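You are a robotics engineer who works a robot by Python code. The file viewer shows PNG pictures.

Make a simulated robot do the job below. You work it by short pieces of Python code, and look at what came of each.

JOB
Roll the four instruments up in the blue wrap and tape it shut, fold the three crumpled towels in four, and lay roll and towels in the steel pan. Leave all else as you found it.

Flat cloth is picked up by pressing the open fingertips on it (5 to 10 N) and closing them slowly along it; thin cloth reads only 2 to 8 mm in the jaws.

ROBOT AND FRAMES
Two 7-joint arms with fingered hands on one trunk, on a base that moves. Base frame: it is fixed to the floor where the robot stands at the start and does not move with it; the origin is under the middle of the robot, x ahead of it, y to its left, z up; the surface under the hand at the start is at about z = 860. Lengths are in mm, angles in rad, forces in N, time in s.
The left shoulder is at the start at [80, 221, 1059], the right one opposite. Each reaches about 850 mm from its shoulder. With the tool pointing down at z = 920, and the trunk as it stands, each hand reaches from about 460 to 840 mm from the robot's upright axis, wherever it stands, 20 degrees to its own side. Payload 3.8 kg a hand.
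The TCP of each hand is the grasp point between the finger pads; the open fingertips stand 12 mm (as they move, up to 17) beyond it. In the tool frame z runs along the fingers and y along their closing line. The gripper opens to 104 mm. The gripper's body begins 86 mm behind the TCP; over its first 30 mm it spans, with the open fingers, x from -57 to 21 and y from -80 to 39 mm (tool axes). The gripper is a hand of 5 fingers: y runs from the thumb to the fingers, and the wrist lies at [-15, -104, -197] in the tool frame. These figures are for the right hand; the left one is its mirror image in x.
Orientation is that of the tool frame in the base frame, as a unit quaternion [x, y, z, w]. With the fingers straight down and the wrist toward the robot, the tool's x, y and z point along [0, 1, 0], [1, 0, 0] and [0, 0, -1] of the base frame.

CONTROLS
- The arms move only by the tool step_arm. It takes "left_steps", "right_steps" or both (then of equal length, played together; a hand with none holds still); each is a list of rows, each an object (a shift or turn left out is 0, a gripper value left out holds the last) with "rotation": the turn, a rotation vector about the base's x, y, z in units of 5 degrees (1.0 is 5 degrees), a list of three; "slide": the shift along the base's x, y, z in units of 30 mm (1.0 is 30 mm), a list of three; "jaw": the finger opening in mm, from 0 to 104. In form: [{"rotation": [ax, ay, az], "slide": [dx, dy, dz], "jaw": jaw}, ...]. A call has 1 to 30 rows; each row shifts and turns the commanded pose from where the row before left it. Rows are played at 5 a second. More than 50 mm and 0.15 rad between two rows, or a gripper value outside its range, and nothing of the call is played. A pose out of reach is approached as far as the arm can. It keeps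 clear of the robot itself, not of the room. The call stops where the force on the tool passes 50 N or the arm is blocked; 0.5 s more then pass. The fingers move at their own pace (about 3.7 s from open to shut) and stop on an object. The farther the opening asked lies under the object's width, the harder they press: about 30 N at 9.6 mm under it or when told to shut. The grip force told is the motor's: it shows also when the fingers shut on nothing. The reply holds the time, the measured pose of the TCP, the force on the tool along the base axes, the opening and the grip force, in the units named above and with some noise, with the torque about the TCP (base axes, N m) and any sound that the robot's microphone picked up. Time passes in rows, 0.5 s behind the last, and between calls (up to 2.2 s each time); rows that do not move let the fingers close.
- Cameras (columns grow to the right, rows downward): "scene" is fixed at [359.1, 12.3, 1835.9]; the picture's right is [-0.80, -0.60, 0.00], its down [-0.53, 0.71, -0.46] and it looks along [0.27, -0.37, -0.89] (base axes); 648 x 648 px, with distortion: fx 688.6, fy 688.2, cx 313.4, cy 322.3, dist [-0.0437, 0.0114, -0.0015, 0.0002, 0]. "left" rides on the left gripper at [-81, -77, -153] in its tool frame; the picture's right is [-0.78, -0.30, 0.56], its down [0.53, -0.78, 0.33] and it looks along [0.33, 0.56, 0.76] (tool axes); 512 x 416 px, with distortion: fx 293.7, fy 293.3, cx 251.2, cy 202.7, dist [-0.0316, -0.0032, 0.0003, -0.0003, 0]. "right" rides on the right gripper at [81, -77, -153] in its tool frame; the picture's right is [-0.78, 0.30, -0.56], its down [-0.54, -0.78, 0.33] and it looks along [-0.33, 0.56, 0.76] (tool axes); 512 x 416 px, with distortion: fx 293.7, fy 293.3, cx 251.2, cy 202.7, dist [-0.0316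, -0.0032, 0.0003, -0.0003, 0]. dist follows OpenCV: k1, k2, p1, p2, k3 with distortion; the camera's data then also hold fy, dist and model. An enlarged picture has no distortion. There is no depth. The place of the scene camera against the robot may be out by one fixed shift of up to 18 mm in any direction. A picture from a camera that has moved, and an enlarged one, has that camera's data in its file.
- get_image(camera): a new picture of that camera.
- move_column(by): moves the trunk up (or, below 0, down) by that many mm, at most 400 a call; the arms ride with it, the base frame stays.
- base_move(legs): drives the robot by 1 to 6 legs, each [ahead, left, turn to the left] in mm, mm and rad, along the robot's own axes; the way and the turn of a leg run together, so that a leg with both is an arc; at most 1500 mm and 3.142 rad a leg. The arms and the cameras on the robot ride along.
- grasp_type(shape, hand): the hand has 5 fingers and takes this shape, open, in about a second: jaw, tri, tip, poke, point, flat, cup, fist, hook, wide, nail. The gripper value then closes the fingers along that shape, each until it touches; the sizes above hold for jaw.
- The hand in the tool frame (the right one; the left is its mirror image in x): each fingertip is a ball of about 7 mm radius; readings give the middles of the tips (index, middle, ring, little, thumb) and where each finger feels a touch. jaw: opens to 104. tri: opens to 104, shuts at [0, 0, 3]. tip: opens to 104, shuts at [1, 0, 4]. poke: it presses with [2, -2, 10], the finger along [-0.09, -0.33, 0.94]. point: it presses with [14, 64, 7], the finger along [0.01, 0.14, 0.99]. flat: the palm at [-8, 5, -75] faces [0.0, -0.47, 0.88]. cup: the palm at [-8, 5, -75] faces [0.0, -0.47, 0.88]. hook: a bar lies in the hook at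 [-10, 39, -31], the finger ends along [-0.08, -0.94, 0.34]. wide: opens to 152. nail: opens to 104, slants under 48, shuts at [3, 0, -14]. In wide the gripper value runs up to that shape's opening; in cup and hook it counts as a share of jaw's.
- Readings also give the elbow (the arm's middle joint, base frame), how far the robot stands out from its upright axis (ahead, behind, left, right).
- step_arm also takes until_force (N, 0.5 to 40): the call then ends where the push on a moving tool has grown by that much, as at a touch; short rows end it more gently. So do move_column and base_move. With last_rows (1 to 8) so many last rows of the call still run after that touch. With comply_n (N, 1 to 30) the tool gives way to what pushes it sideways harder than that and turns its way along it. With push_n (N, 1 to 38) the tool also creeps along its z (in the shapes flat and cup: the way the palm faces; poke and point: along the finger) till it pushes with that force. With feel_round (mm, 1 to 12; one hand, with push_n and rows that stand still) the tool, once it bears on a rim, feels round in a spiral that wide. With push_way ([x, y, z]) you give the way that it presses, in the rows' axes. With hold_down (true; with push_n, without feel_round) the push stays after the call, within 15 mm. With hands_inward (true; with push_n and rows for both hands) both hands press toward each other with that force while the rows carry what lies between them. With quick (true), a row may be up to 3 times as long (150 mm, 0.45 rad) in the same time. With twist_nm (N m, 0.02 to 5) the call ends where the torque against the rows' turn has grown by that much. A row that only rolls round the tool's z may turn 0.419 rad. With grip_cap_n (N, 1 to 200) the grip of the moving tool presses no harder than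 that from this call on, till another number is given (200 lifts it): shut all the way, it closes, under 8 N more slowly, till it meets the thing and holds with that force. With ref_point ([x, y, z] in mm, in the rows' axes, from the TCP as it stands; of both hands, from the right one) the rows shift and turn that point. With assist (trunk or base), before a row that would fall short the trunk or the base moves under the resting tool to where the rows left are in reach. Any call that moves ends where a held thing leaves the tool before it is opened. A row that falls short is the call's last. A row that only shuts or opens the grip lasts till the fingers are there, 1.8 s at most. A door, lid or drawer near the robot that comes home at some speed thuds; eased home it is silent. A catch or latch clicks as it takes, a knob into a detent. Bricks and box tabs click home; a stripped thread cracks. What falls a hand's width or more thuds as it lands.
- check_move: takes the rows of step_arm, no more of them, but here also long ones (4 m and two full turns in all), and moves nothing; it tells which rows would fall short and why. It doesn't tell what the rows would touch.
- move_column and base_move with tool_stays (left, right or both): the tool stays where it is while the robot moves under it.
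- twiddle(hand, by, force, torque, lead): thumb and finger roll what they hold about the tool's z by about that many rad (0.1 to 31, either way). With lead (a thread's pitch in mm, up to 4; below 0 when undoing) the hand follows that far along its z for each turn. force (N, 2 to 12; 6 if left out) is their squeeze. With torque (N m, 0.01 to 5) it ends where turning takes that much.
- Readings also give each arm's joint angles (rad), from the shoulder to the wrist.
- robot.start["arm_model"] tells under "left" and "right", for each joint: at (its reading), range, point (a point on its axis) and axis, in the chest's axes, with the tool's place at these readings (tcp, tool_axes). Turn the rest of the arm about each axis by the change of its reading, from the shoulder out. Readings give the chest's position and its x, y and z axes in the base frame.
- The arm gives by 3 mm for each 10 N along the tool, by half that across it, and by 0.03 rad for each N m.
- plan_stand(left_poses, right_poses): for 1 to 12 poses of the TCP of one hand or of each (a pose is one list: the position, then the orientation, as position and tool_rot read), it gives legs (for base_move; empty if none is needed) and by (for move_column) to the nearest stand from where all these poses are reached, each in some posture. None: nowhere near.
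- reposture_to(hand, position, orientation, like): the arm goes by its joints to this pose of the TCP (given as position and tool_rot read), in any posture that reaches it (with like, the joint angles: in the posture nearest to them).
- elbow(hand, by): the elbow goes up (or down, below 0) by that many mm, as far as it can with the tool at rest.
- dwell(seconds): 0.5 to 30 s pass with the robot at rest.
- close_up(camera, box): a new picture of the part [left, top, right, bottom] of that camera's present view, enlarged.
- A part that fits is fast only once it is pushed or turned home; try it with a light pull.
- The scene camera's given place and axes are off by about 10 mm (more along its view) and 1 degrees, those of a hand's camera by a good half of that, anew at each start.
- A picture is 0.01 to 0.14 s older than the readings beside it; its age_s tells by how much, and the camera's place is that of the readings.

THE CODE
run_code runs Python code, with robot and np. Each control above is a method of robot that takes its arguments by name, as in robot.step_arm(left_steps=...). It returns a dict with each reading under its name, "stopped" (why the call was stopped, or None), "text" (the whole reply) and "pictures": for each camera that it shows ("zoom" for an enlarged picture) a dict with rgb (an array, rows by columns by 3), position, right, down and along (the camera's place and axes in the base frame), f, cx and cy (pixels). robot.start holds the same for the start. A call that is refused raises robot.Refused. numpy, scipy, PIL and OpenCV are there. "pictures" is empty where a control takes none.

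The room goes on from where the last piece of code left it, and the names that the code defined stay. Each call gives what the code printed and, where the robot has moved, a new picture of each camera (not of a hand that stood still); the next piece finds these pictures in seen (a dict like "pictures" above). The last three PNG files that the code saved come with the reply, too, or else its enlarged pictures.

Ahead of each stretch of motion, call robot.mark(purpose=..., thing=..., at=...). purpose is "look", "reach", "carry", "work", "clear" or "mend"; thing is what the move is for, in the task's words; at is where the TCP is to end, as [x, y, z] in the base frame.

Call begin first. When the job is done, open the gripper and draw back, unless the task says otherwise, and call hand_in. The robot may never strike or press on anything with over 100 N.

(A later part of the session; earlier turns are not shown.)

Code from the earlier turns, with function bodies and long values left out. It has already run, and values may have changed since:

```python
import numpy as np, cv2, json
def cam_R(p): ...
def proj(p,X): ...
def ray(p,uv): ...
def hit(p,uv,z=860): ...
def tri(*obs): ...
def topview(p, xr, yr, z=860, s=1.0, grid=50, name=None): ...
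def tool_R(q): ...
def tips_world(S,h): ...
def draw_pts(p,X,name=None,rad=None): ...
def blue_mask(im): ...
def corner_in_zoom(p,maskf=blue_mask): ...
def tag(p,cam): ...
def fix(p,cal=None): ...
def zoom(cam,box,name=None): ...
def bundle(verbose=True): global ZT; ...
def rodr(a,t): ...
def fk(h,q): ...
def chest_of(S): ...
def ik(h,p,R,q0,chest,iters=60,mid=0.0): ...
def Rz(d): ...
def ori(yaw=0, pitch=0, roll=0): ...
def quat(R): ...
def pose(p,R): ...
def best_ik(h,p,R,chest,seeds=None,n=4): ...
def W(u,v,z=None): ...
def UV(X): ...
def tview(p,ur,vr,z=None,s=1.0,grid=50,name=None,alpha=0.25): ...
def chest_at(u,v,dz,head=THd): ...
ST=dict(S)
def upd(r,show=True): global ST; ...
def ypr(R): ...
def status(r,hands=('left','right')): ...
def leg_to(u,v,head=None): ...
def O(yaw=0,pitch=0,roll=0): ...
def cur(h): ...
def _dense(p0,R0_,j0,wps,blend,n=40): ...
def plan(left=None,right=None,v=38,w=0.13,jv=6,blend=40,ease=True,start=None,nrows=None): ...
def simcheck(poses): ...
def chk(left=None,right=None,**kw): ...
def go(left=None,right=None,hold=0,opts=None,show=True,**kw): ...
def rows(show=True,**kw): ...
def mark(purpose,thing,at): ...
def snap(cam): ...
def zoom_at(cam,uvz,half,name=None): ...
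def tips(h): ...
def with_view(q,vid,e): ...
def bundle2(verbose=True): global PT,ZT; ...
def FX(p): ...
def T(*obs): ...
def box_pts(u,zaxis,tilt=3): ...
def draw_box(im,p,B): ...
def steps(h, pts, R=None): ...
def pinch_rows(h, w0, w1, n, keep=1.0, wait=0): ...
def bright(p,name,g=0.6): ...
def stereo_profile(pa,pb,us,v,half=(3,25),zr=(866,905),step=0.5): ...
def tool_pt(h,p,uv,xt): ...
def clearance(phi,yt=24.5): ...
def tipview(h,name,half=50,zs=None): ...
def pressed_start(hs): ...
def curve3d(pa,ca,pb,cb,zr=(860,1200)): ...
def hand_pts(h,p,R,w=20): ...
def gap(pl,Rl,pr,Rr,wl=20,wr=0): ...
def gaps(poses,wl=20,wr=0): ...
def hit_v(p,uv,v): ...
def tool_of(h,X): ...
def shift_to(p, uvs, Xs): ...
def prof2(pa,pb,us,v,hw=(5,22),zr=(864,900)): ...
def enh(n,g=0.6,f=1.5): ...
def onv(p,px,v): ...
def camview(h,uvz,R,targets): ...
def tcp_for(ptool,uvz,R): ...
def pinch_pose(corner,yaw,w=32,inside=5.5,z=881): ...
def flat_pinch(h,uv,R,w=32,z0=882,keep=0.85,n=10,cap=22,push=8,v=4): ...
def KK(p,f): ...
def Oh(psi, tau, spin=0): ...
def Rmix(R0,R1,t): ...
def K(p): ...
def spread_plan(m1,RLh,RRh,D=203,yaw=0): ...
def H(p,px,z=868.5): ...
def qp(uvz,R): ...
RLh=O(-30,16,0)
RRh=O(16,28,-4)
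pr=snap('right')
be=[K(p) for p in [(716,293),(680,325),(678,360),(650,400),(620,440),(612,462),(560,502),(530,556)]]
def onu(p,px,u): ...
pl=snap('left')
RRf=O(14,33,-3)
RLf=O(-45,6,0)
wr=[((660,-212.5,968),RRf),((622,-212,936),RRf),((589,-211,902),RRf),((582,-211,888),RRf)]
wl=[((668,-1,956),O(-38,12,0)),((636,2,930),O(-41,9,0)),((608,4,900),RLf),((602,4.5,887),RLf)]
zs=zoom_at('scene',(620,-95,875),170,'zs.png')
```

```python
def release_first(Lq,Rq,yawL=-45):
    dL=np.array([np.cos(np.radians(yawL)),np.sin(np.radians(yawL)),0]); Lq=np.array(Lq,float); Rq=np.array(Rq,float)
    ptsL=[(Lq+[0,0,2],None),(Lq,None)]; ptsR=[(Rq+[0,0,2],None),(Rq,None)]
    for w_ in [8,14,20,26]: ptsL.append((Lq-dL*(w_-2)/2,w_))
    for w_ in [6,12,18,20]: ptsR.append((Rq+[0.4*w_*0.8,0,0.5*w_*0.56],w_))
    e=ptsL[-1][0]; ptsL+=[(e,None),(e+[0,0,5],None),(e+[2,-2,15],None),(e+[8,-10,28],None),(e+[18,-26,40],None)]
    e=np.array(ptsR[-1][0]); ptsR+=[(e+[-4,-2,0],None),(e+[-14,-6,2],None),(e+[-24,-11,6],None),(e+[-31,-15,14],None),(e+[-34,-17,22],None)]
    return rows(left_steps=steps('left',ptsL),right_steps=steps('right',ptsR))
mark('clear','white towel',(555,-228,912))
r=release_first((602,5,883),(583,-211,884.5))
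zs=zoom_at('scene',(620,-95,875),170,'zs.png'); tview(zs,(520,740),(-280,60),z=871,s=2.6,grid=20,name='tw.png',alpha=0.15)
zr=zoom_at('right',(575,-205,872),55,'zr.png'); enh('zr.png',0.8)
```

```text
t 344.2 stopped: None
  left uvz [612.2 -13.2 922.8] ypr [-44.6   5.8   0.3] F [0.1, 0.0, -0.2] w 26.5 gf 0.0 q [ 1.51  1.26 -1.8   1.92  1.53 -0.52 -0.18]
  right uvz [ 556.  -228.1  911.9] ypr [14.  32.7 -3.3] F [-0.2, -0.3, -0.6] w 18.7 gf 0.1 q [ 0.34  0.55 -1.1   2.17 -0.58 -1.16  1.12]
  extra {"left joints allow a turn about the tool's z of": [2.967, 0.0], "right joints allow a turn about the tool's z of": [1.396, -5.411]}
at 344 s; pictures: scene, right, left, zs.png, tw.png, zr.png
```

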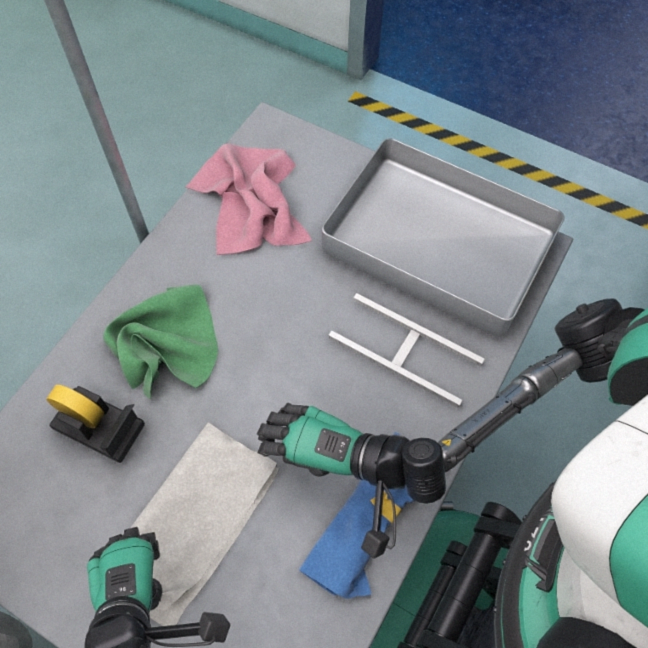

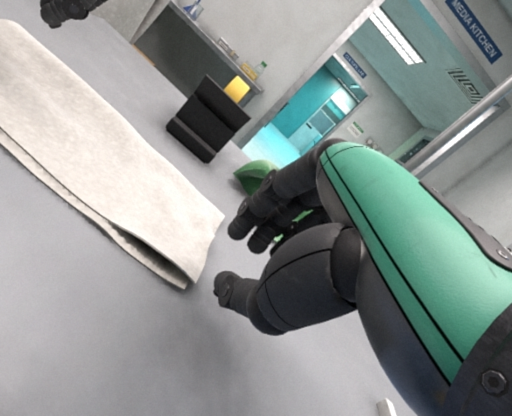

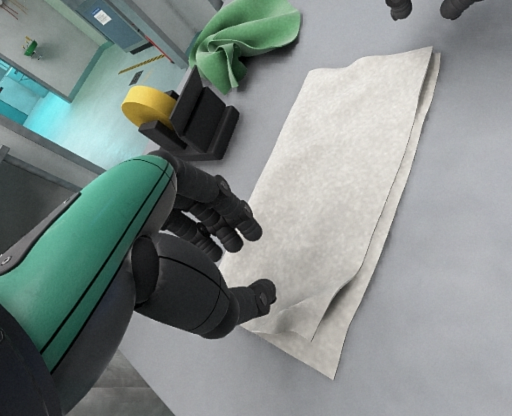

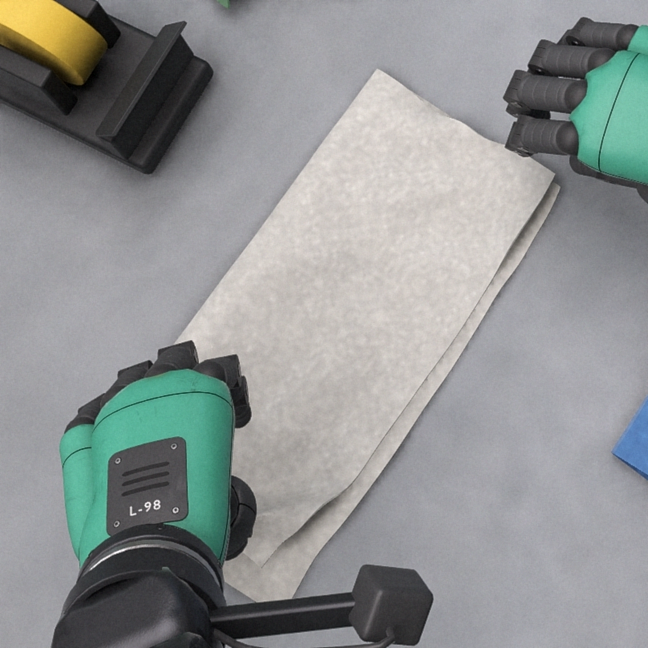

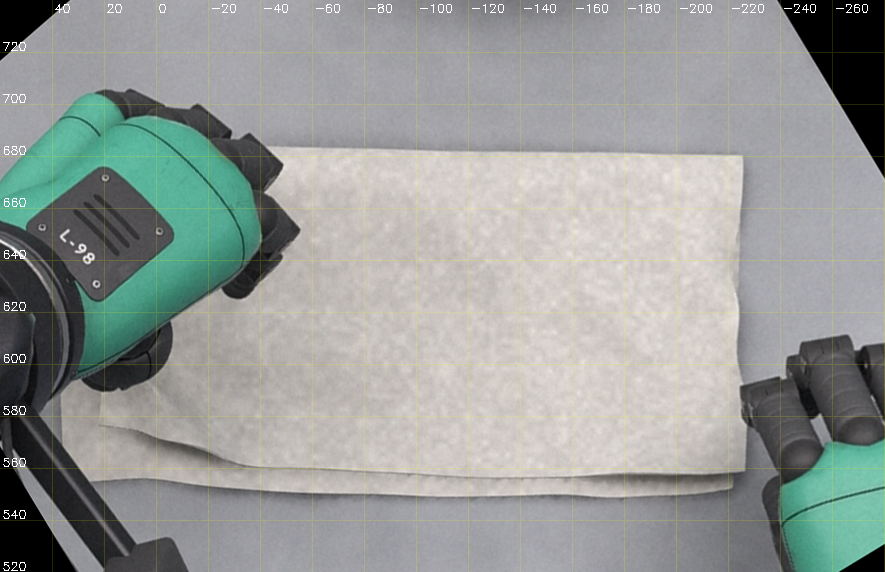

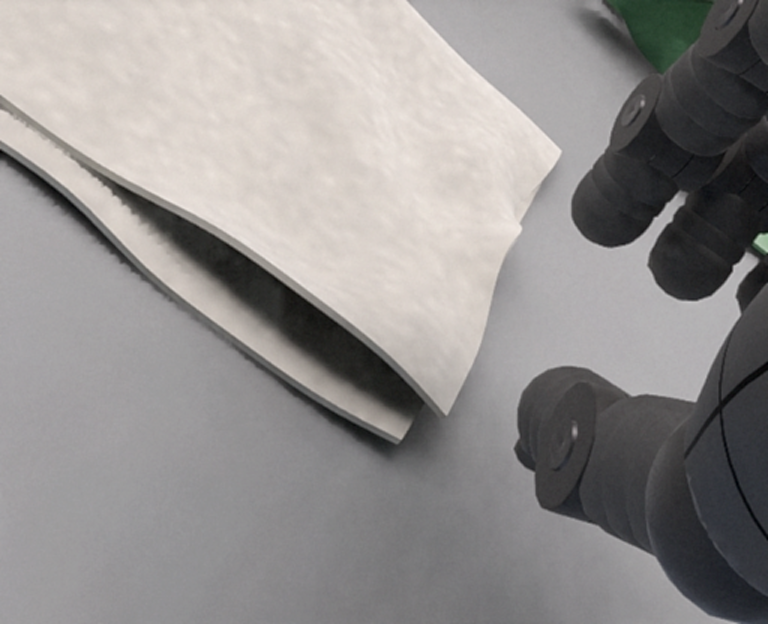

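```python
zs2=zoom('scene',[225,425,313,513],'zs2.png')
te=[K(p) for p in [(444,416),(415,383),(375,347),(320,305),(260,258),(200,218),(130,185),(60,140),(0,95)]]
be=[K(p) for p in [(399,441),(340,412),(270,370),(200,318),(140,265),(80,205),(0,143)]]
zs3=zoom_at('scene',(620,-95,875),170)
print('T corner',T((zr,K((444,416))),(zs3,(555,173))),'B corner',T((zr,K((399,441))),(zs3,(560,185))))
print(curve3d(zs3,[(545,192),(530,217),(515,241),(500,266),(485,290),(470,315)],zr,te,zr=(860,900)))
print([H(zr,p,868.5) for p in be])
```

```text
T corner (array([ 558.3, -224.1,  874.6]), array([1.7, 1.7])) B corner (array([ 553.4, -220.8,  869.1]), array([1.8, 1.8]))
[[ 556.8 -213.4  877.     0.5]
 [ 556.1 -197.2  878.     0.7]
 [ 556.  -182.   877.5    0.4]
 [ 556.  -166.8  875.     0.8]
 [ 556.6 -152.4  871.     0.4]
 [ 556.3 -137.2  870.     0.6]]
[array([ 553.8, -219.1]), array([ 550.5, -208.2]), array([ 548. , -195.1]), array([ 547.3, -181.7]), array([ 548.2, -169.6]), array([ 550.3, -156.7]), array([ 549.9, -142. ])]
at 344 s; pictures: zs2.png
```

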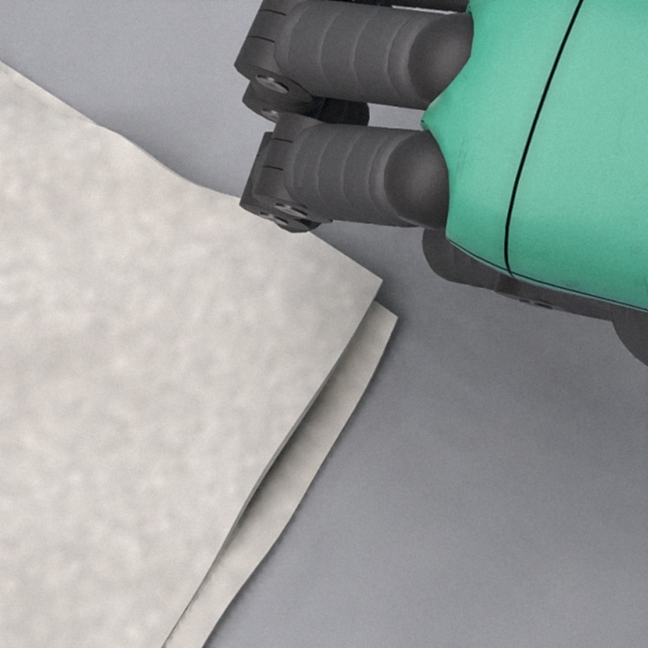

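```python
for yr in [40,50,65]:
    for yl,rl in [(-90,0),(-100,0),(-90,-8)]:
        RR=O(yr,4.5,0); RL=O(yl,3.5,rl); d_=np.array([np.cos(np.radians(yr)),np.sin(np.radians(yr))])
        a_=np.r_[np.array([557,-211])+23*d_,878]; b_=np.r_[np.array([557,-211])+36.6*d_,877]
        print(yr,yl,rl,round(gap(W(666.5,-195.5,878),RL,W(*a_),RR,32,32)),round(gap(W(666.5,-182,877),RL,W(*b_),RR,2,2)))
```

```text
40 -90 0 18 10
40 -100 0 15 4
40 -90 -8 19 14
50 -90 0 15 8
50 -100 0 15 7
50 -90 -8 25 20
65 -90 0 15 9
65 -100 0 14 8
65 -90 -8 27 22
at 344 s; pictures: none, as the robot has not moved
```

```python
for rl in [-8,8]:
    Rr_=O(-90,3.5,rl); print(rl,[UV(W(666.5,-195.5,878)+Rr_@np.array(p)).round(1).tolist() for p in [(-6,23,4),(11,23,4),(28,23,0),(0,-23,3.5),(15,-104,-197)]])
ch=chest_of(ST); qR=np.array(ST['right_joint angles']); qL=np.array(ST['left_joint angles'])
for nm,(ur,vr_,z_) in {'pick':(580,-183,877),'hang':(565,-40,1095),'top':(565,95,975),'end':(565,15,885),'hang2':(420,-70,1095),'top2':(400,65,975),'end2':(400,-15,885)}.items():
    bR=best_ik('right',W(ur,vr_,z_),O(52,8,0),ch,seeds=[qR],n=0); bL=best_ik('left',W(ur+91,vr_,z_),O(-90,6,-6),ch,seeds=[qL],n=0)
    print(nm,round(bR[0],2),bR[1].round(2),'|',round(bL[0],2),bL[1].round(2))
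```

```text
-8 [[660.0, -218.6, 876.3], [676.8, -218.8, 873.9], [694.2, -218.7, 875.5], [666.0, -172.8, 873.1], [708.8, -79.9, 1064.3]]
8 [[661.1, -218.7, 874.6], [677.9, -218.6, 877.0], [694.2, -218.2, 883.3], [667.0, -172.8, 873.1], [653.9, -79.7, 1068.5]]
pick 0.67 [ 0.85  0.56 -1.22  1.84  0.71 -0.87  0.31] | 0.8 [ 1.17  0.4  -1.25  0.97  1.89 -1.2  -1.22]
hang 0.49 [ 1.3   0.09 -1.14  1.71  0.86 -1.32  0.54] | 0.47 [ 1.51  0.8  -1.23  1.22  2.13 -1.54 -1.08]
top 0.1 [ 1.29 -0.3  -1.45  1.13  0.76 -0.95  0.63] | 0.38 [ 1.3   0.85 -1.19  0.9   2.08 -1.63 -1.53]
end 0.35 [ 0.92 -0.06 -1.3   1.38  0.48 -0.96  0.47] | 0.6 [ 1.14  0.74 -1.19  0.96  2.03 -1.41 -1.5 ]
hang2 0.31 [ 1.47  0.22 -1.33  2.21  0.88 -1.42  1.03] | 0.55 [ 1.5   1.21 -1.29  1.96  2.2  -1.29 -0.83]
top2 0.19 [ 1.03 -0.21 -1.48  1.74  0.39 -1.37  0.91] | 0.6 [ 1.3   1.47 -1.43  1.84  2.26 -1.27 -1.36]
end2 0.47 [ 0.54  0.07 -1.35  1.93  0.08 -1.27  0.6 ] | 0.66 [ 1.07  1.28 -1.42  1.85  2.1  -1.01 -1.29]
at 344 s; pictures: none, as the robot has not moved
```

```python
RR2=O(52,4.5,0); RL2=O(-90,3.5,-5); dR=np.array([np.cos(np.radians(52)),np.sin(np.radians(52)),0])
thR=np.array([0,-23,3.5])
PR0=tcp_for(thR,(544,-222,888),RR2); PL0=np.array([671,-195.5,897.])
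wl=[((655,-120,930),O(-72,5,-3),32),(PL0,RL2,32)]
wr=[((556,-220,908),O(35,16,0),30),(PR0,RR2,32)]
out,poses=plan(left=wl,right=wr,v=22,w=0.12); print(gaps(poses,32,32)); chk(left=wl,right=wr,v=22,w=0.12)
mark('reach','white towel',PR0)
r=go(left=wl,right=wr,v=22,w=0.12,blend=25,hold=1)
p=tipview('left','tvl.png',half=55,zs=871); p2=tipview('right','tvr.png',half=50,zs=869)
print(tips('right'),tips('left'))
```

```text
[157, 149, 127, 107, 90, 76, 62, 44, 33, 35, 38]
 sim left err 0.0 margin 0.63 q [ 1.2   0.4  -1.25  1.04  1.83 -1.2  -1.12] elbow [ 417.   79. 1125.]
 sim right err 0.0 margin 0.32 q [ 0.81  0.61 -1.15  1.96  0.74 -1.    0.3 ] elbow [ 343. -598. 1057.]
 rows 10
every row is in reach
left fingertips at the last pose, as now bent (base frame): [[680.0, -157.0, 895.0], [697.0, -156.0, 895.0], [714.0, -154.0, 896.0], [730.0, -154.0, 907.0], [683.0, -116.0, 893.0]]
right fingertips at the last pose, as now bent (base frame): [[577.0, -137.0, 892.0], [592.0, -147.0, 892.0], [606.0, -155.0, 896.0], [619.0, -163.0, 908.0], [563.0, -170.0, 890.0]]
t 346.8 stopped: None
  left uvz [ 670.6 -195.6  896.8] ypr [-90.3   3.8  -5.3] F [-0.1, 0.1, -0.2] w 31.2 gf 0.0 q [ 1.36  0.42 -1.57  1.03  2.13 -1.08 -1.18]
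  right uvz [ 558.1 -204.4  894.3] ypr [52.1  4.8 -0. ] F [-0.1, 0.0, -0.2] w 30.4 gf 0.0 q [ 0.86  0.63 -1.2   1.96  0.75 -0.97  0.33]
  extra {"left joints allow a turn about the tool's z of": [0.524, -0.698], "right joints allow a turn about the tool's z of": [1.571, -3.316]}
[[ 567.7 -182.2  892.5]
 [ 581.4 -192.8  891.2]
 [ 594.6 -202.7  895.4]
 [ 605.5 -212.6  908.7]
 [ 544.6 -223.7  888.7]] [[ 664.  -218.8  894.9]
 [ 680.6 -217.4  894.7]
 [ 698.6 -219.   895.9]
 [ 713.9 -220.3  906.9]
 [ 670.5 -172.6  892.6]]
at 347 s; pictures: scene, right, left, tvl.png, tvr.png
```

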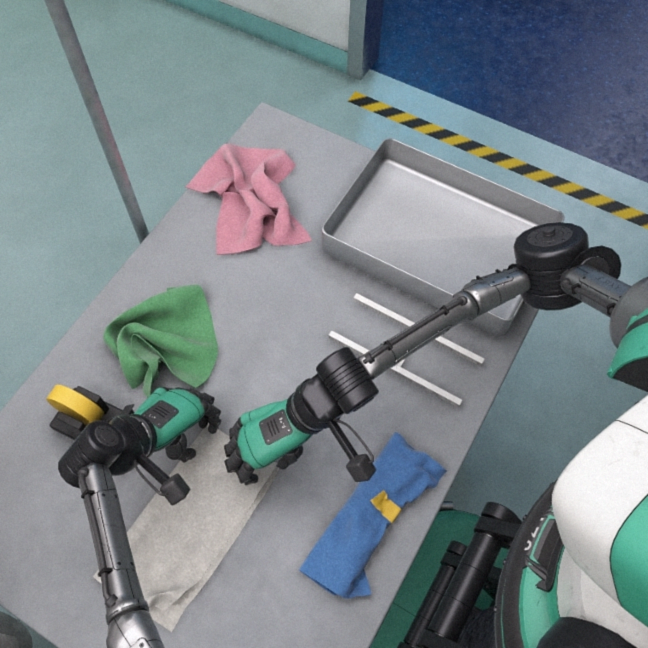

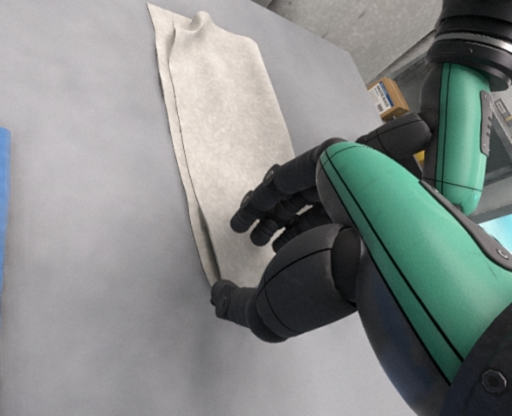

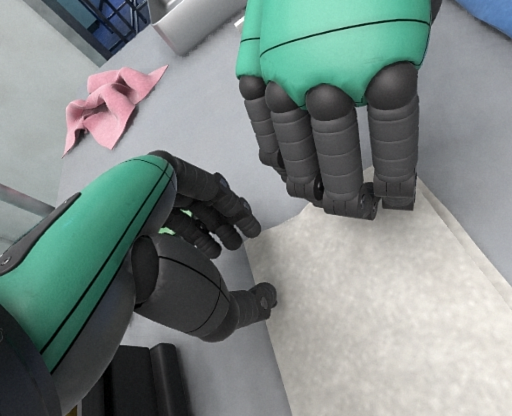

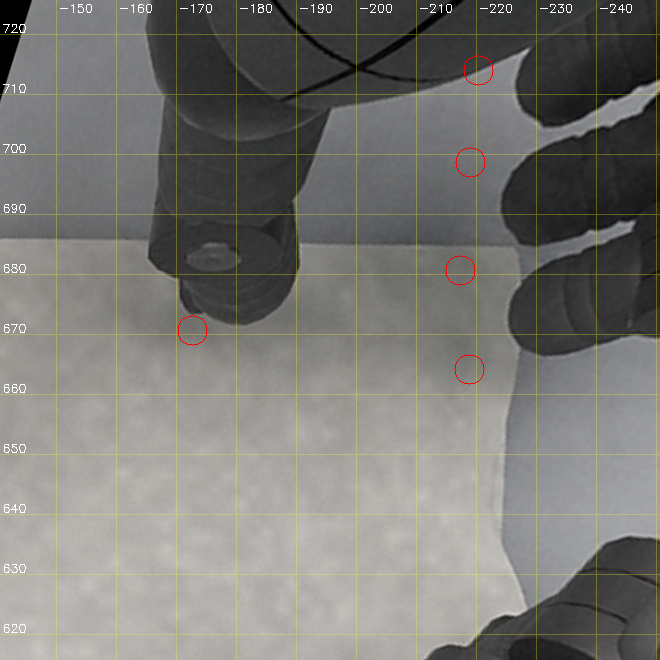

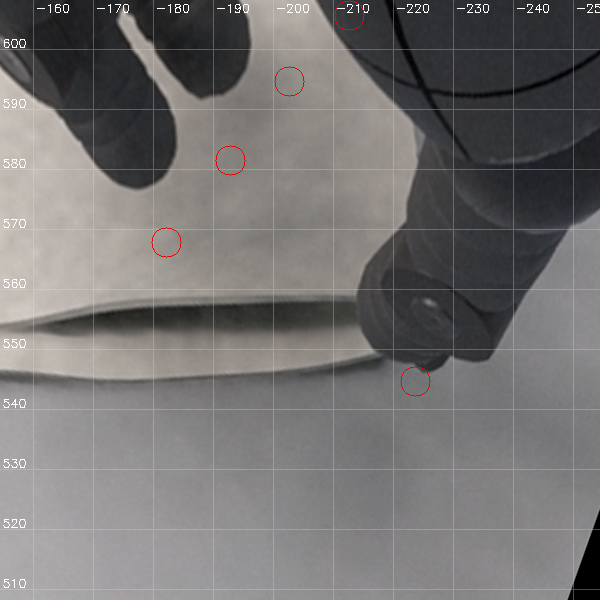

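```python
ps=snap('scene'); pr=snap('right'); pl=snap('left')
from PIL import Image
Image.fromarray(ps['rgb']).resize((972,972),Image.LANCZOS).save('s.png')
Image.fromarray(pr['rgb']).resize((1024,832),Image.LANCZOS).save('r.png')
Image.fromarray(pl['rgb']).resize((1024,832),Image.LANCZOS).save('l.png')
print(tips('right'),tips('left'))
```

```text
[[ 567.7 -182.2  892.5]
 [ 581.4 -192.8  891.2]
 [ 594.6 -202.7  895.4]
 [ 605.5 -212.6  908.7]
 [ 544.6 -223.7  888.7]] [[ 664.  -218.8  894.9]
 [ 680.6 -217.4  894.7]
 [ 698.6 -219.   895.9]
 [ 713.9 -220.3  906.9]
 [ 670.5 -172.6  892.6]]
at 347 s; pictures: s.png, r.png, l.png
```

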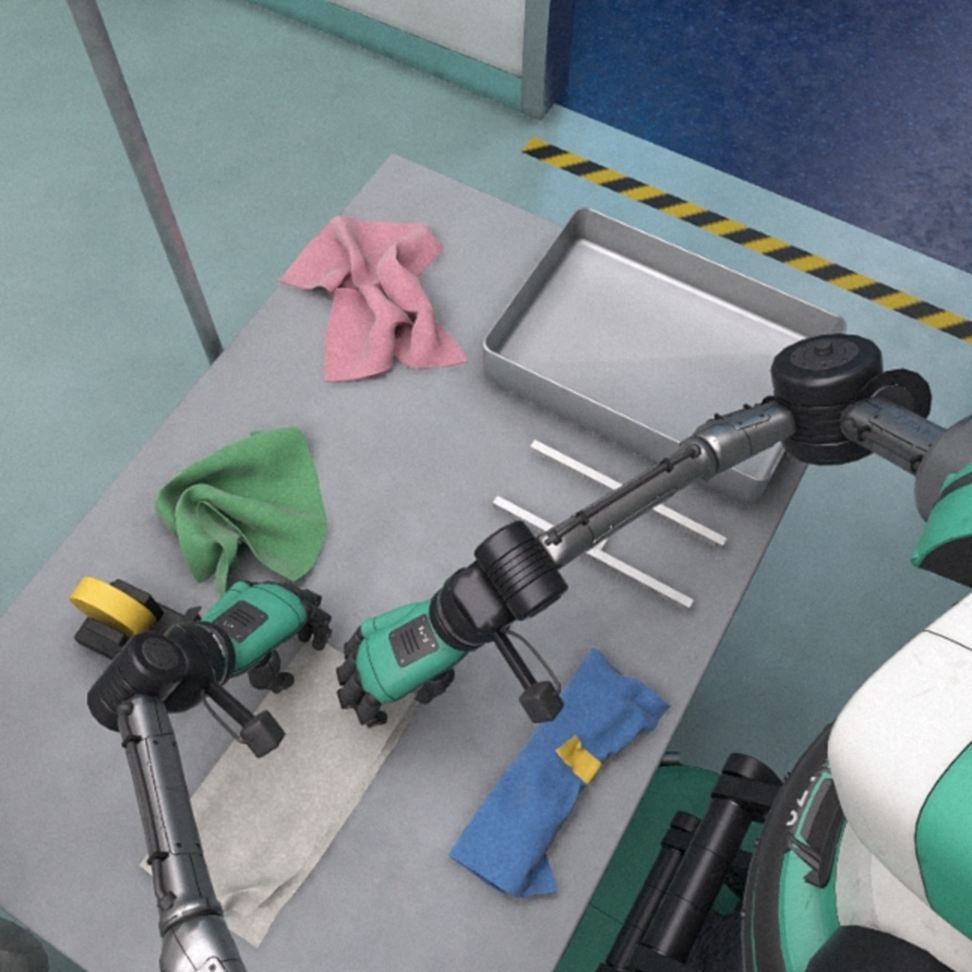

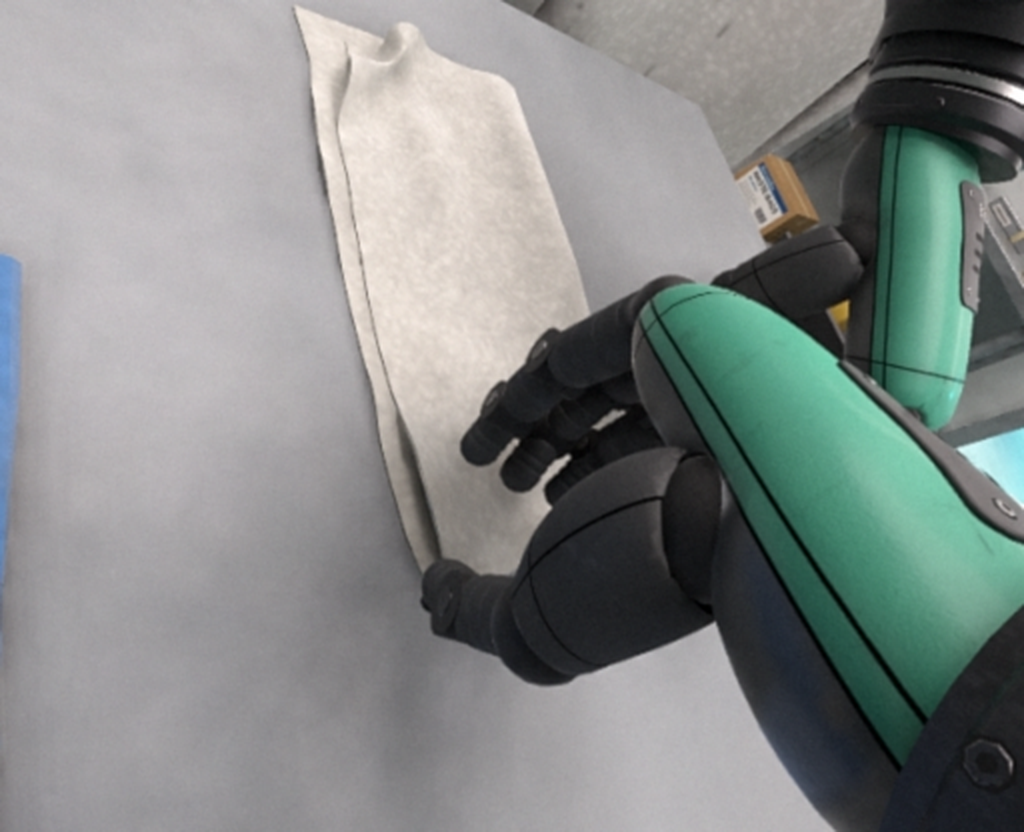

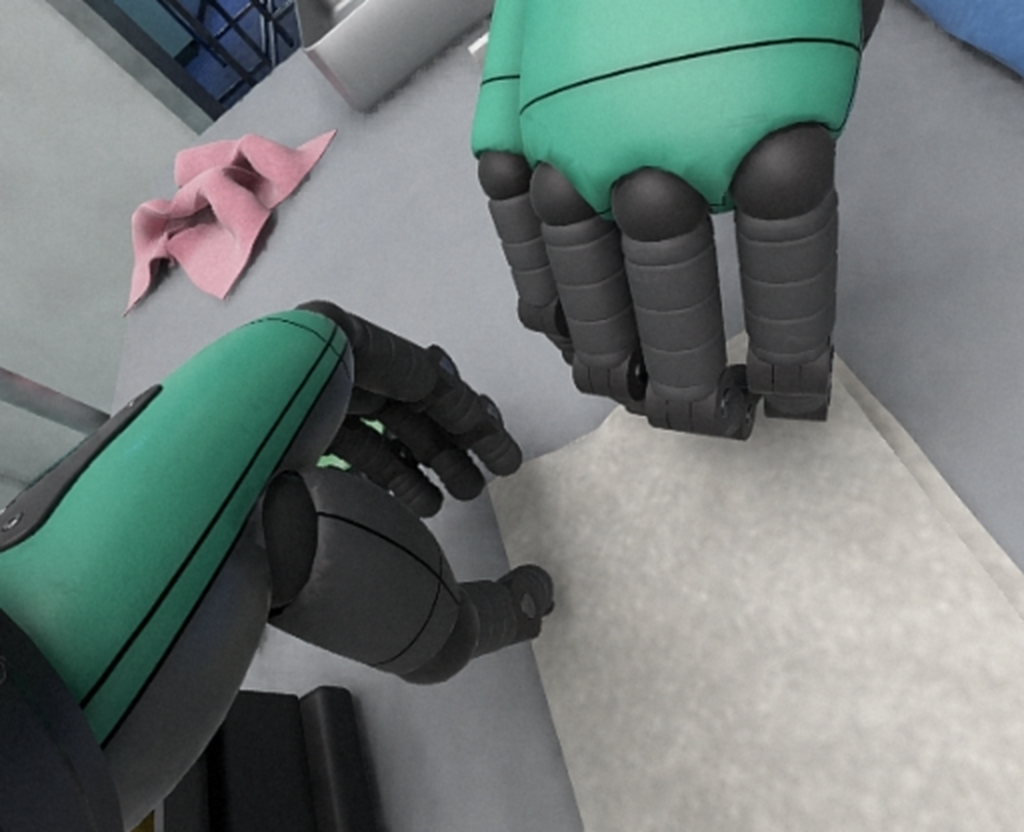

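```python
mark('reach','white towel',(568,-192,882))
Lp=UV(cur('left')[0])
thp=[(545.3,-221.5,884),(546.5,-219,880.3),(549.5,-216.5,877.8),(552.5,-213.5,876.8),(555,-211,876.5)]
ptsR=[(tcp_for(thR,t,RR2),None,RR2) for t in thp]
ptsL=[((Lp[0],Lp[1],z),None,RL2) for z in (893,890,887,885,884)]
print([np.round(p[0],1) for p in ptsR])
print(gap(W(*ptsL[-1][0]),RL2,W(*ptsR[-1][0]),RR2,32,32))
r=rows(left_steps=steps('left',ptsL),right_steps=steps('right',ptsR))
print(tips('right'),tips('left'),ST.get('right_touch'),ST.get('left_touch'))
a=zoom_at('right',(560,-205,870),55,'a.png'); enh('a.png',0.7)
b=zoom_at('left',(560,-205,870),60,'b.png'); enh('b.png',0.7)
```

```text
[array([ 559.2, -203.6,  889.3]), array([ 560.4, -201.1,  885.6]), array([ 563.4, -198.6,  883.1]), array([ 566.4, -195.6,  882.1]), array([ 568.9, -193.1,  881.8])]
29.108390610236057
t 348.3 stopped: None
  left uvz [ 671.  -195.1  883.5] ypr [-90.2   3.5  -4.8] F [-0.1, 0.2, 0.0] w 31.2 gf 0.1 q [ 1.34  0.41 -1.57  1.01  2.12 -1.06 -1.2 ]
  right uvz [ 568.5 -192.4  880.9] ypr [52.   4.4  0.1] F [0.1, -0.2, -0.2] w 30.4 gf 0.1 q [ 0.86  0.58 -1.21  1.88  0.74 -0.96  0.31]
  extra {"left joints allow a turn about the tool's z of": [0.524, -0.698], "right joints allow a turn about the tool's z of": [1.745, -3.142]}
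[[ 578.1 -170.2  879. ]
 [ 591.8 -180.8  877.7]
 [ 604.9 -190.7  881.8]
 [ 615.9 -200.6  895.1]
 [ 554.9 -211.6  875.5]] [[ 664.4 -218.4  881.4]
 [ 681.  -216.9  881.3]
 [ 699.  -218.5  882.7]
 [ 714.2 -219.8  893.8]
 [ 670.8 -172.1  879.4]] [None, None, None, None, [4.0, -36.2, 12.6]] [None, None, None, None, [-1.1, -12.7, 12.5]]
at 348 s; pictures: scene, right, left, a.png, b.png
```

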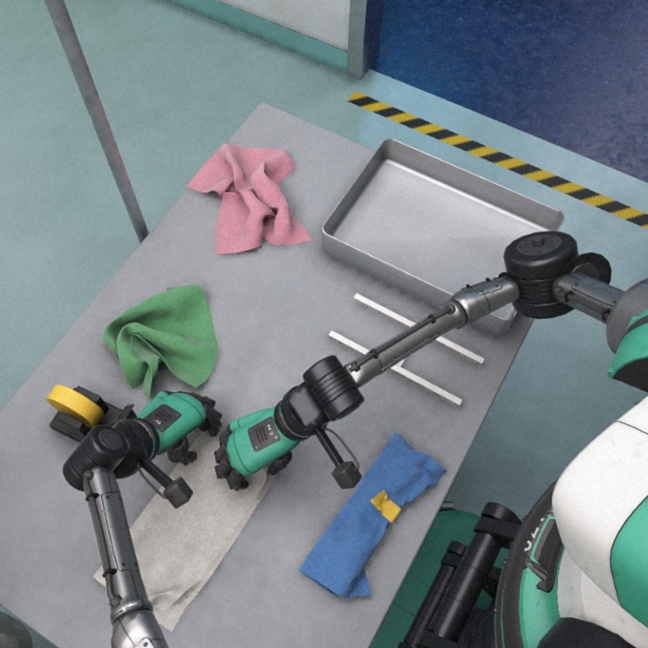

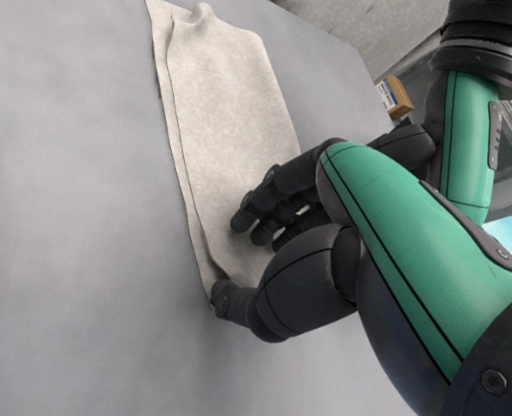

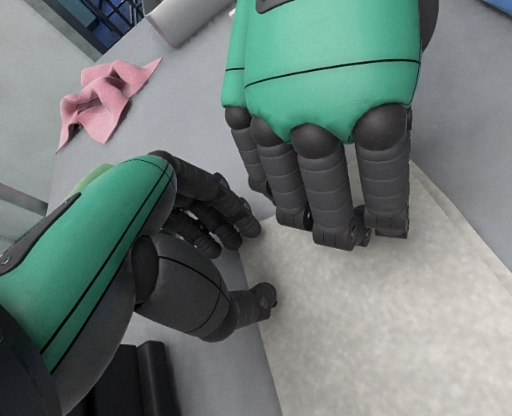

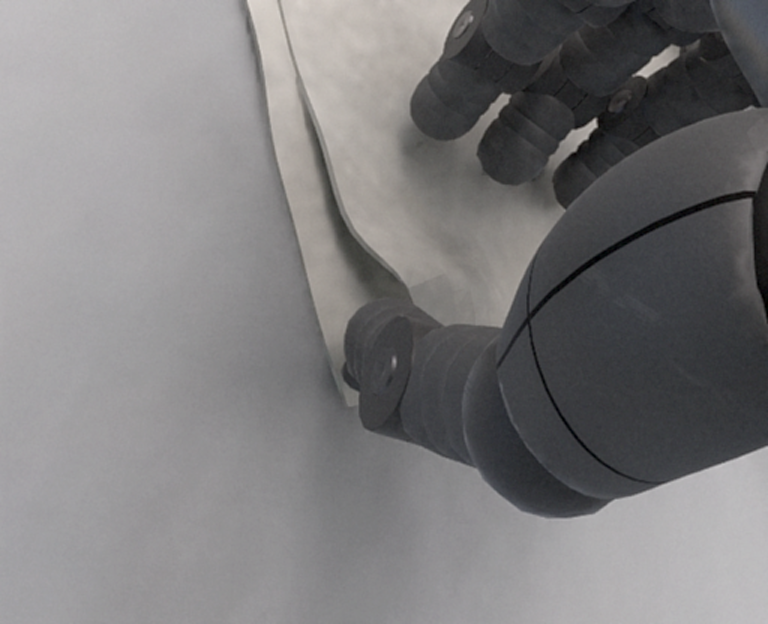

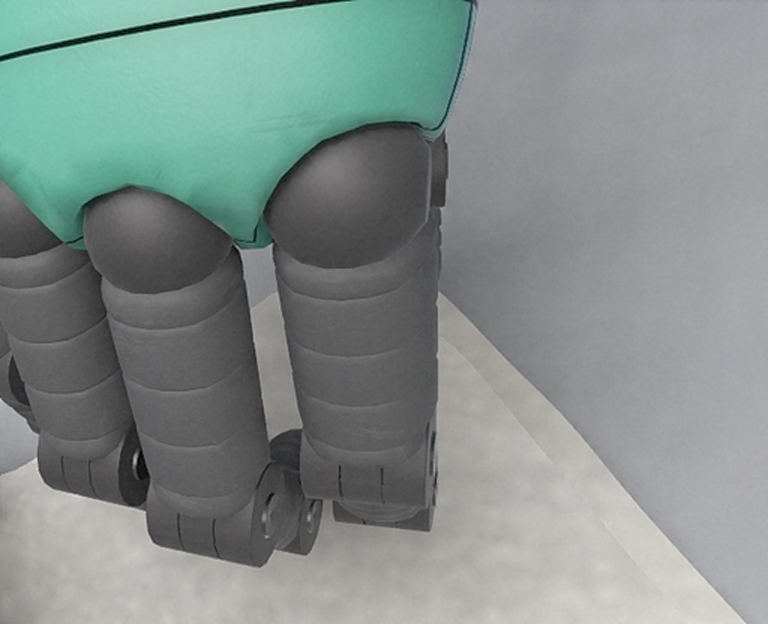

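```python
mark('reach','white towel',(577,-182,878))
r=rows(left_steps=pinch_rows('left',32,0,10,keep=-0.85,wait=3)+[{}],right_steps=pinch_rows('right',32,0,10,keep=0.85,wait=3)+[{}],push_n=8,grip_cap_n=22)
print(tips('right'),tips('left'),ST.get('right_touch'),ST.get('left_touch'))
a=zoom_at('right',(575,-190,875),65,'a.png'); enh('a.png',0.7)
b=zoom_at('left',(650,-195,875),75,'b.png'); enh('b.png',0.7)
```

```text
t 351.5 stopped: None
  left uvz [ 669.  -185.2  876.5] ypr [-90.2   3.9  -4.6] F [-0.1, -2.2, 8.9] w 9.8 gf 22.2 q [ 1.32  0.43 -1.55  1.    2.11 -1.07 -1.24]
  right uvz [ 575.8 -182.   875.8] ypr [52.   4.9  0.1] F [-0.2, -1.9, 8.0] w 7.0 gf 22.4 q [ 0.86  0.53 -1.21  1.82  0.73 -0.94  0.3 ]
  extra {"left joints allow a turn about the tool's z of": [0.524, -0.698], "right joints allow a turn about the tool's z of": [1.92, -2.967]}
[[ 576.8 -171.8  873.9]
 [ 589.6 -182.5  873.5]
 [ 600.9 -194.2  875.6]
 [ 614.6 -203.4  888.2]
 [ 573.5 -183.   875.5]] [[ 662.4 -197.6  874. ]
 [ 679.9 -197.3  873.2]
 [ 696.2 -192.3  874.9]
 [ 712.7 -193.7  885.6]
 [ 667.5 -184.7  879.1]] [None, None, None, None, [4.0, -36.2, 12.6]] [None, None, None, None, [-1.1, -12.7, 12.5]]
at 352 s; pictures: scene, right, left, a.png, b.png
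```

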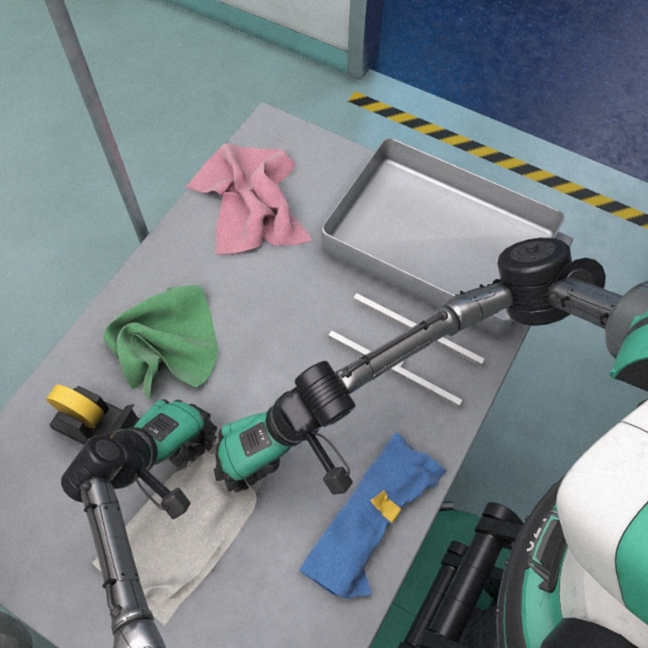

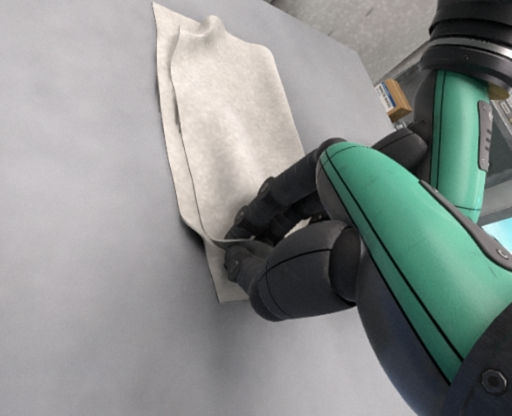

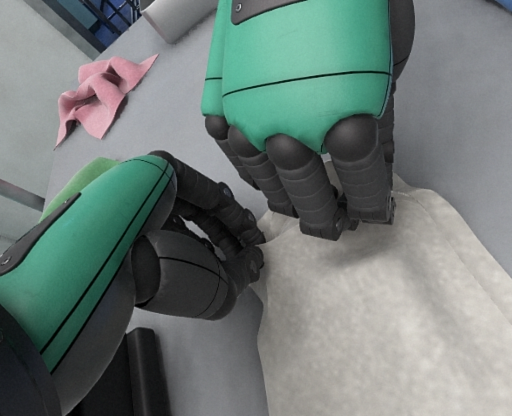

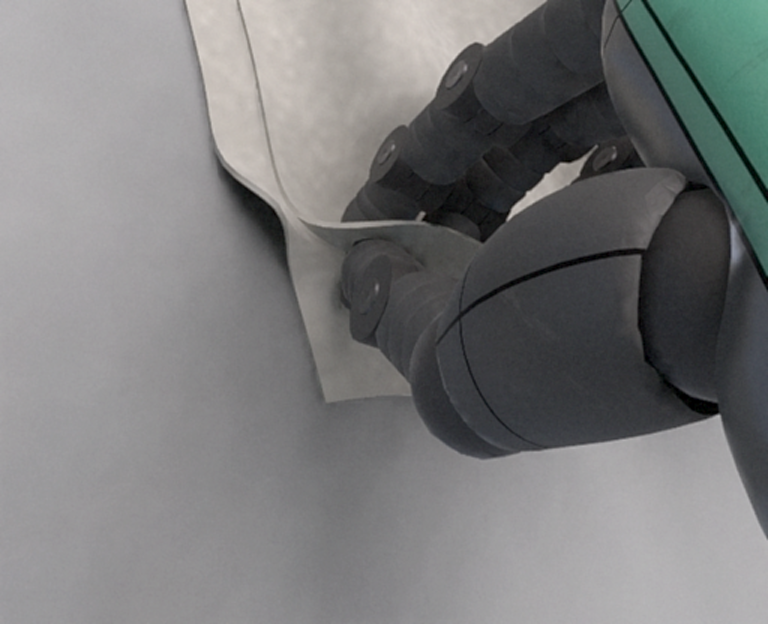

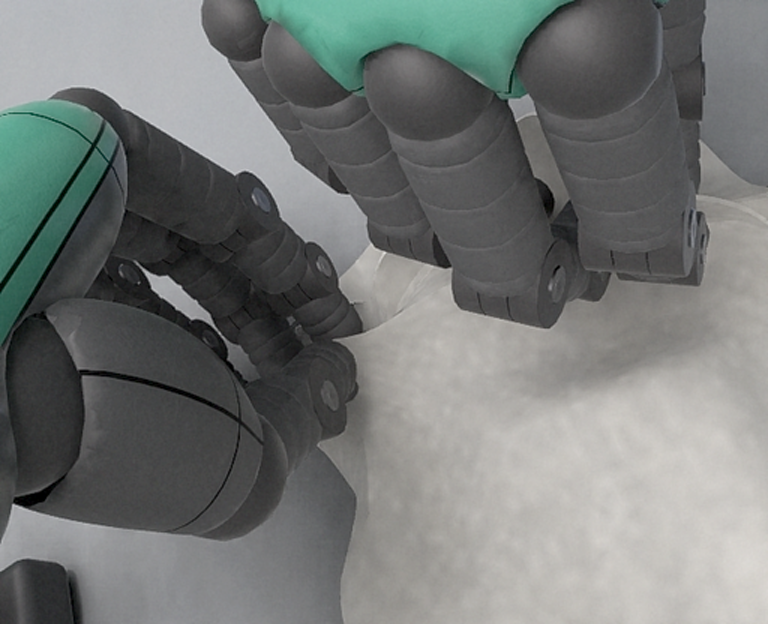

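```python
off=np.array([95,-4,0])
def both(pts,RLx=None,RRx=None,off=off):
    RLx=RL2 if RLx is None else RLx; RRx=RR2 if RRx is None else RRx
    return [(np.array(p,float)+off,RLx,None) for p in pts],[(np.array(p,float),RRx,None) for p in pts]
pts=[(576,-180,905),(574,-160,965),(550,-120,1050),(480,-85,1115),(408,-68,1120),(408,-38,1090),(408,18,1040),(408,70,988),(408,54,962),(408,19,933),(408,-12,901),(408,-18,888)]
wl,wr=both(pts)
chk(wl,wr)
out,poses=plan(wl,wr); print(gaps(poses,8,8))
```

```text
sim left err 0.0 margin 0.53 q [ 0.84  1.21 -1.11  1.84  1.94 -1.1  -1.18] elbow [ 257.  253. 1152.]
 sim right err 0.0 margin 0.18 q [ 1.2   0.06 -1.76  1.89  0.45 -1.15  1.14] elbow [ 422. -441. 1107.]
 rows 19
every row is in reach
left fingertips at the last pose, as now bent (base frame): [[498.0, 12.0, 880.0], [515.0, 15.0, 879.0], [531.0, 20.0, 880.0], [547.0, 20.0, 891.0], [501.0, 25.0, 885.0]]
right fingertips at the last pose, as now bent (base frame): [[410.0, 28.0, 881.0], [422.0, 17.0, 882.0], [435.0, 6.0, 883.0], [448.0, -1.0, 896.0], [407.0, 16.0, 883.0]]
[20, 22, 22, 22, 22, 22, 22, 22, 22, 22, 22, 22, 22, 22, 22, 22, 22, 22, 22, 22]
at 352 s; pictures: scene
```

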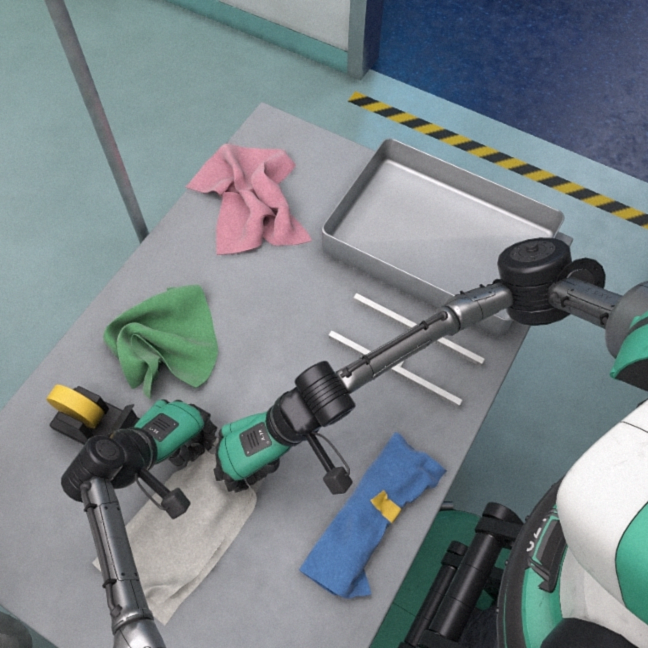

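```python
mark('work','white towel',(408,-68,1120))
wl,wr=both([(576,-180,905),(574,-160,965)])
r=go(wl,wr,v=22,start=pressed_start(['left','right']))
a=zoom_at('right',(590,-160,935),110,'a.png'); enh('a.png',0.7)
b=zoom_at('left',(630,-160,935),110,'b.png'); enh('b.png',0.7)
```

```text
t 353.7 stopped: None
  left uvz [ 669.2 -160.6  963.6] ypr [-89.9   3.1  -5.2] F [-1.8, -0.4, -0.3] w 5.1 gf 21.8 q [ 1.46  0.56 -1.54  1.17  2.12 -1.17 -1.09]
  right uvz [ 575.  -159.3  964.4] ypr [52.   4.4 -0. ] F [1.8, 0.2, -0.1] w 2.7 gf 21.7 q [ 1.    0.46 -1.14  1.9   0.82 -1.15  0.36]
  extra {"left joints allow a turn about the tool's z of": [0.698, -3.665], "right joints allow a turn about the tool's z of": [1.396, -2.618]}
at 354 s; pictures: scene, right, left, a.png, b.png
```

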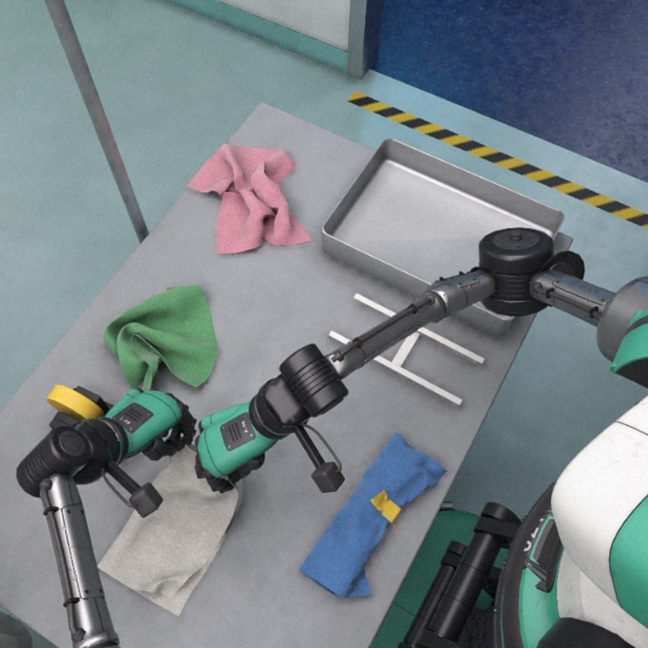

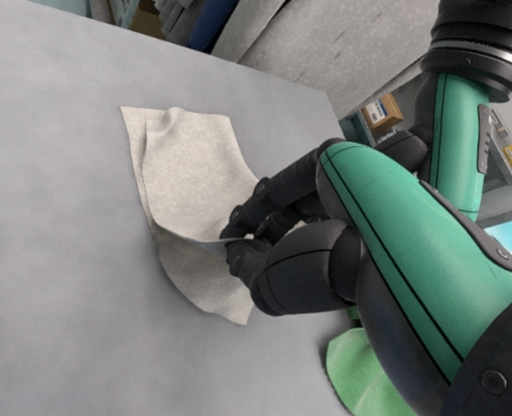

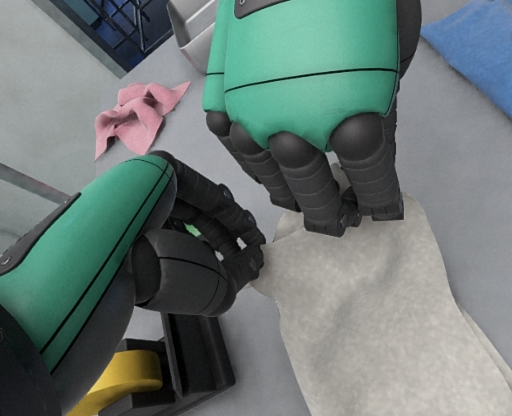

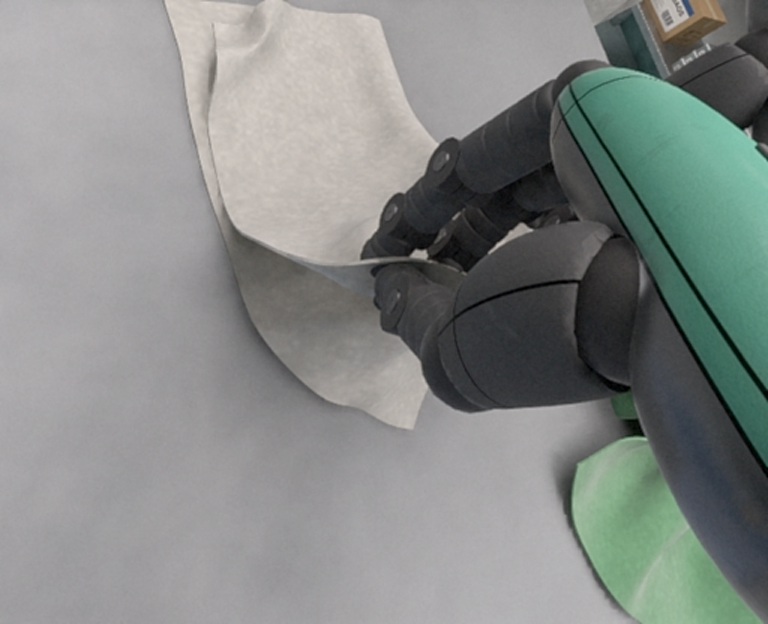

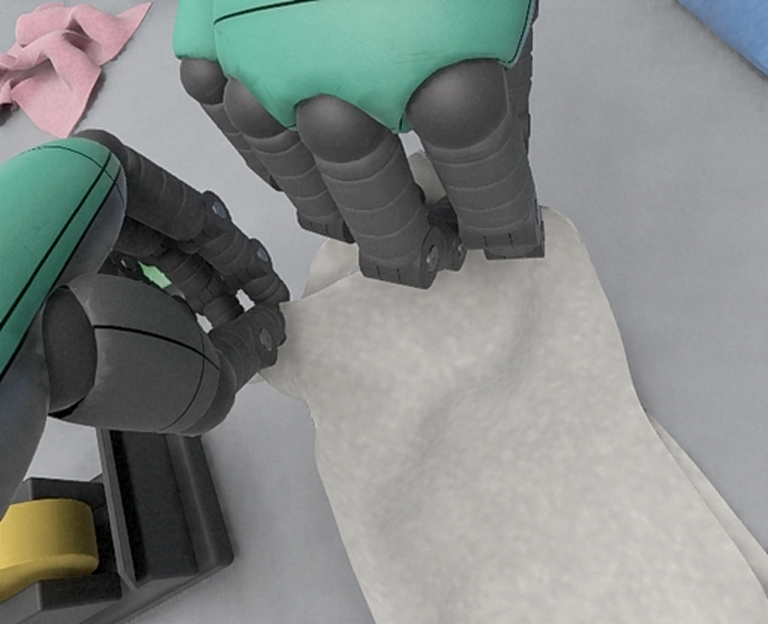

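```python
pa=zoom_at('right',(600,-170,900),95); bright(pa,'a.png',0.7)
pb=zoom_at('left',(600,-170,900),110); bright(pb,'b.png',0.7)
pc=zoom_at('scene',(600,-130,900),150); bright(pc,'c.png',0.7)
print(pa['rgb'].shape,pb['rgb'].shape,pc['rgb'].shape)
print(UV(fix(pa)['position']),UV(fix(pb)['position']))
```

```text
(416, 512, 3) (416, 512, 3) (648, 648, 3)
[ 466.18937839 -180.53165504 1110.26215595] [ 600.04665223  -77.32999448 1121.70194394]
at 354 s; pictures: a.png, b.png, c.png
```

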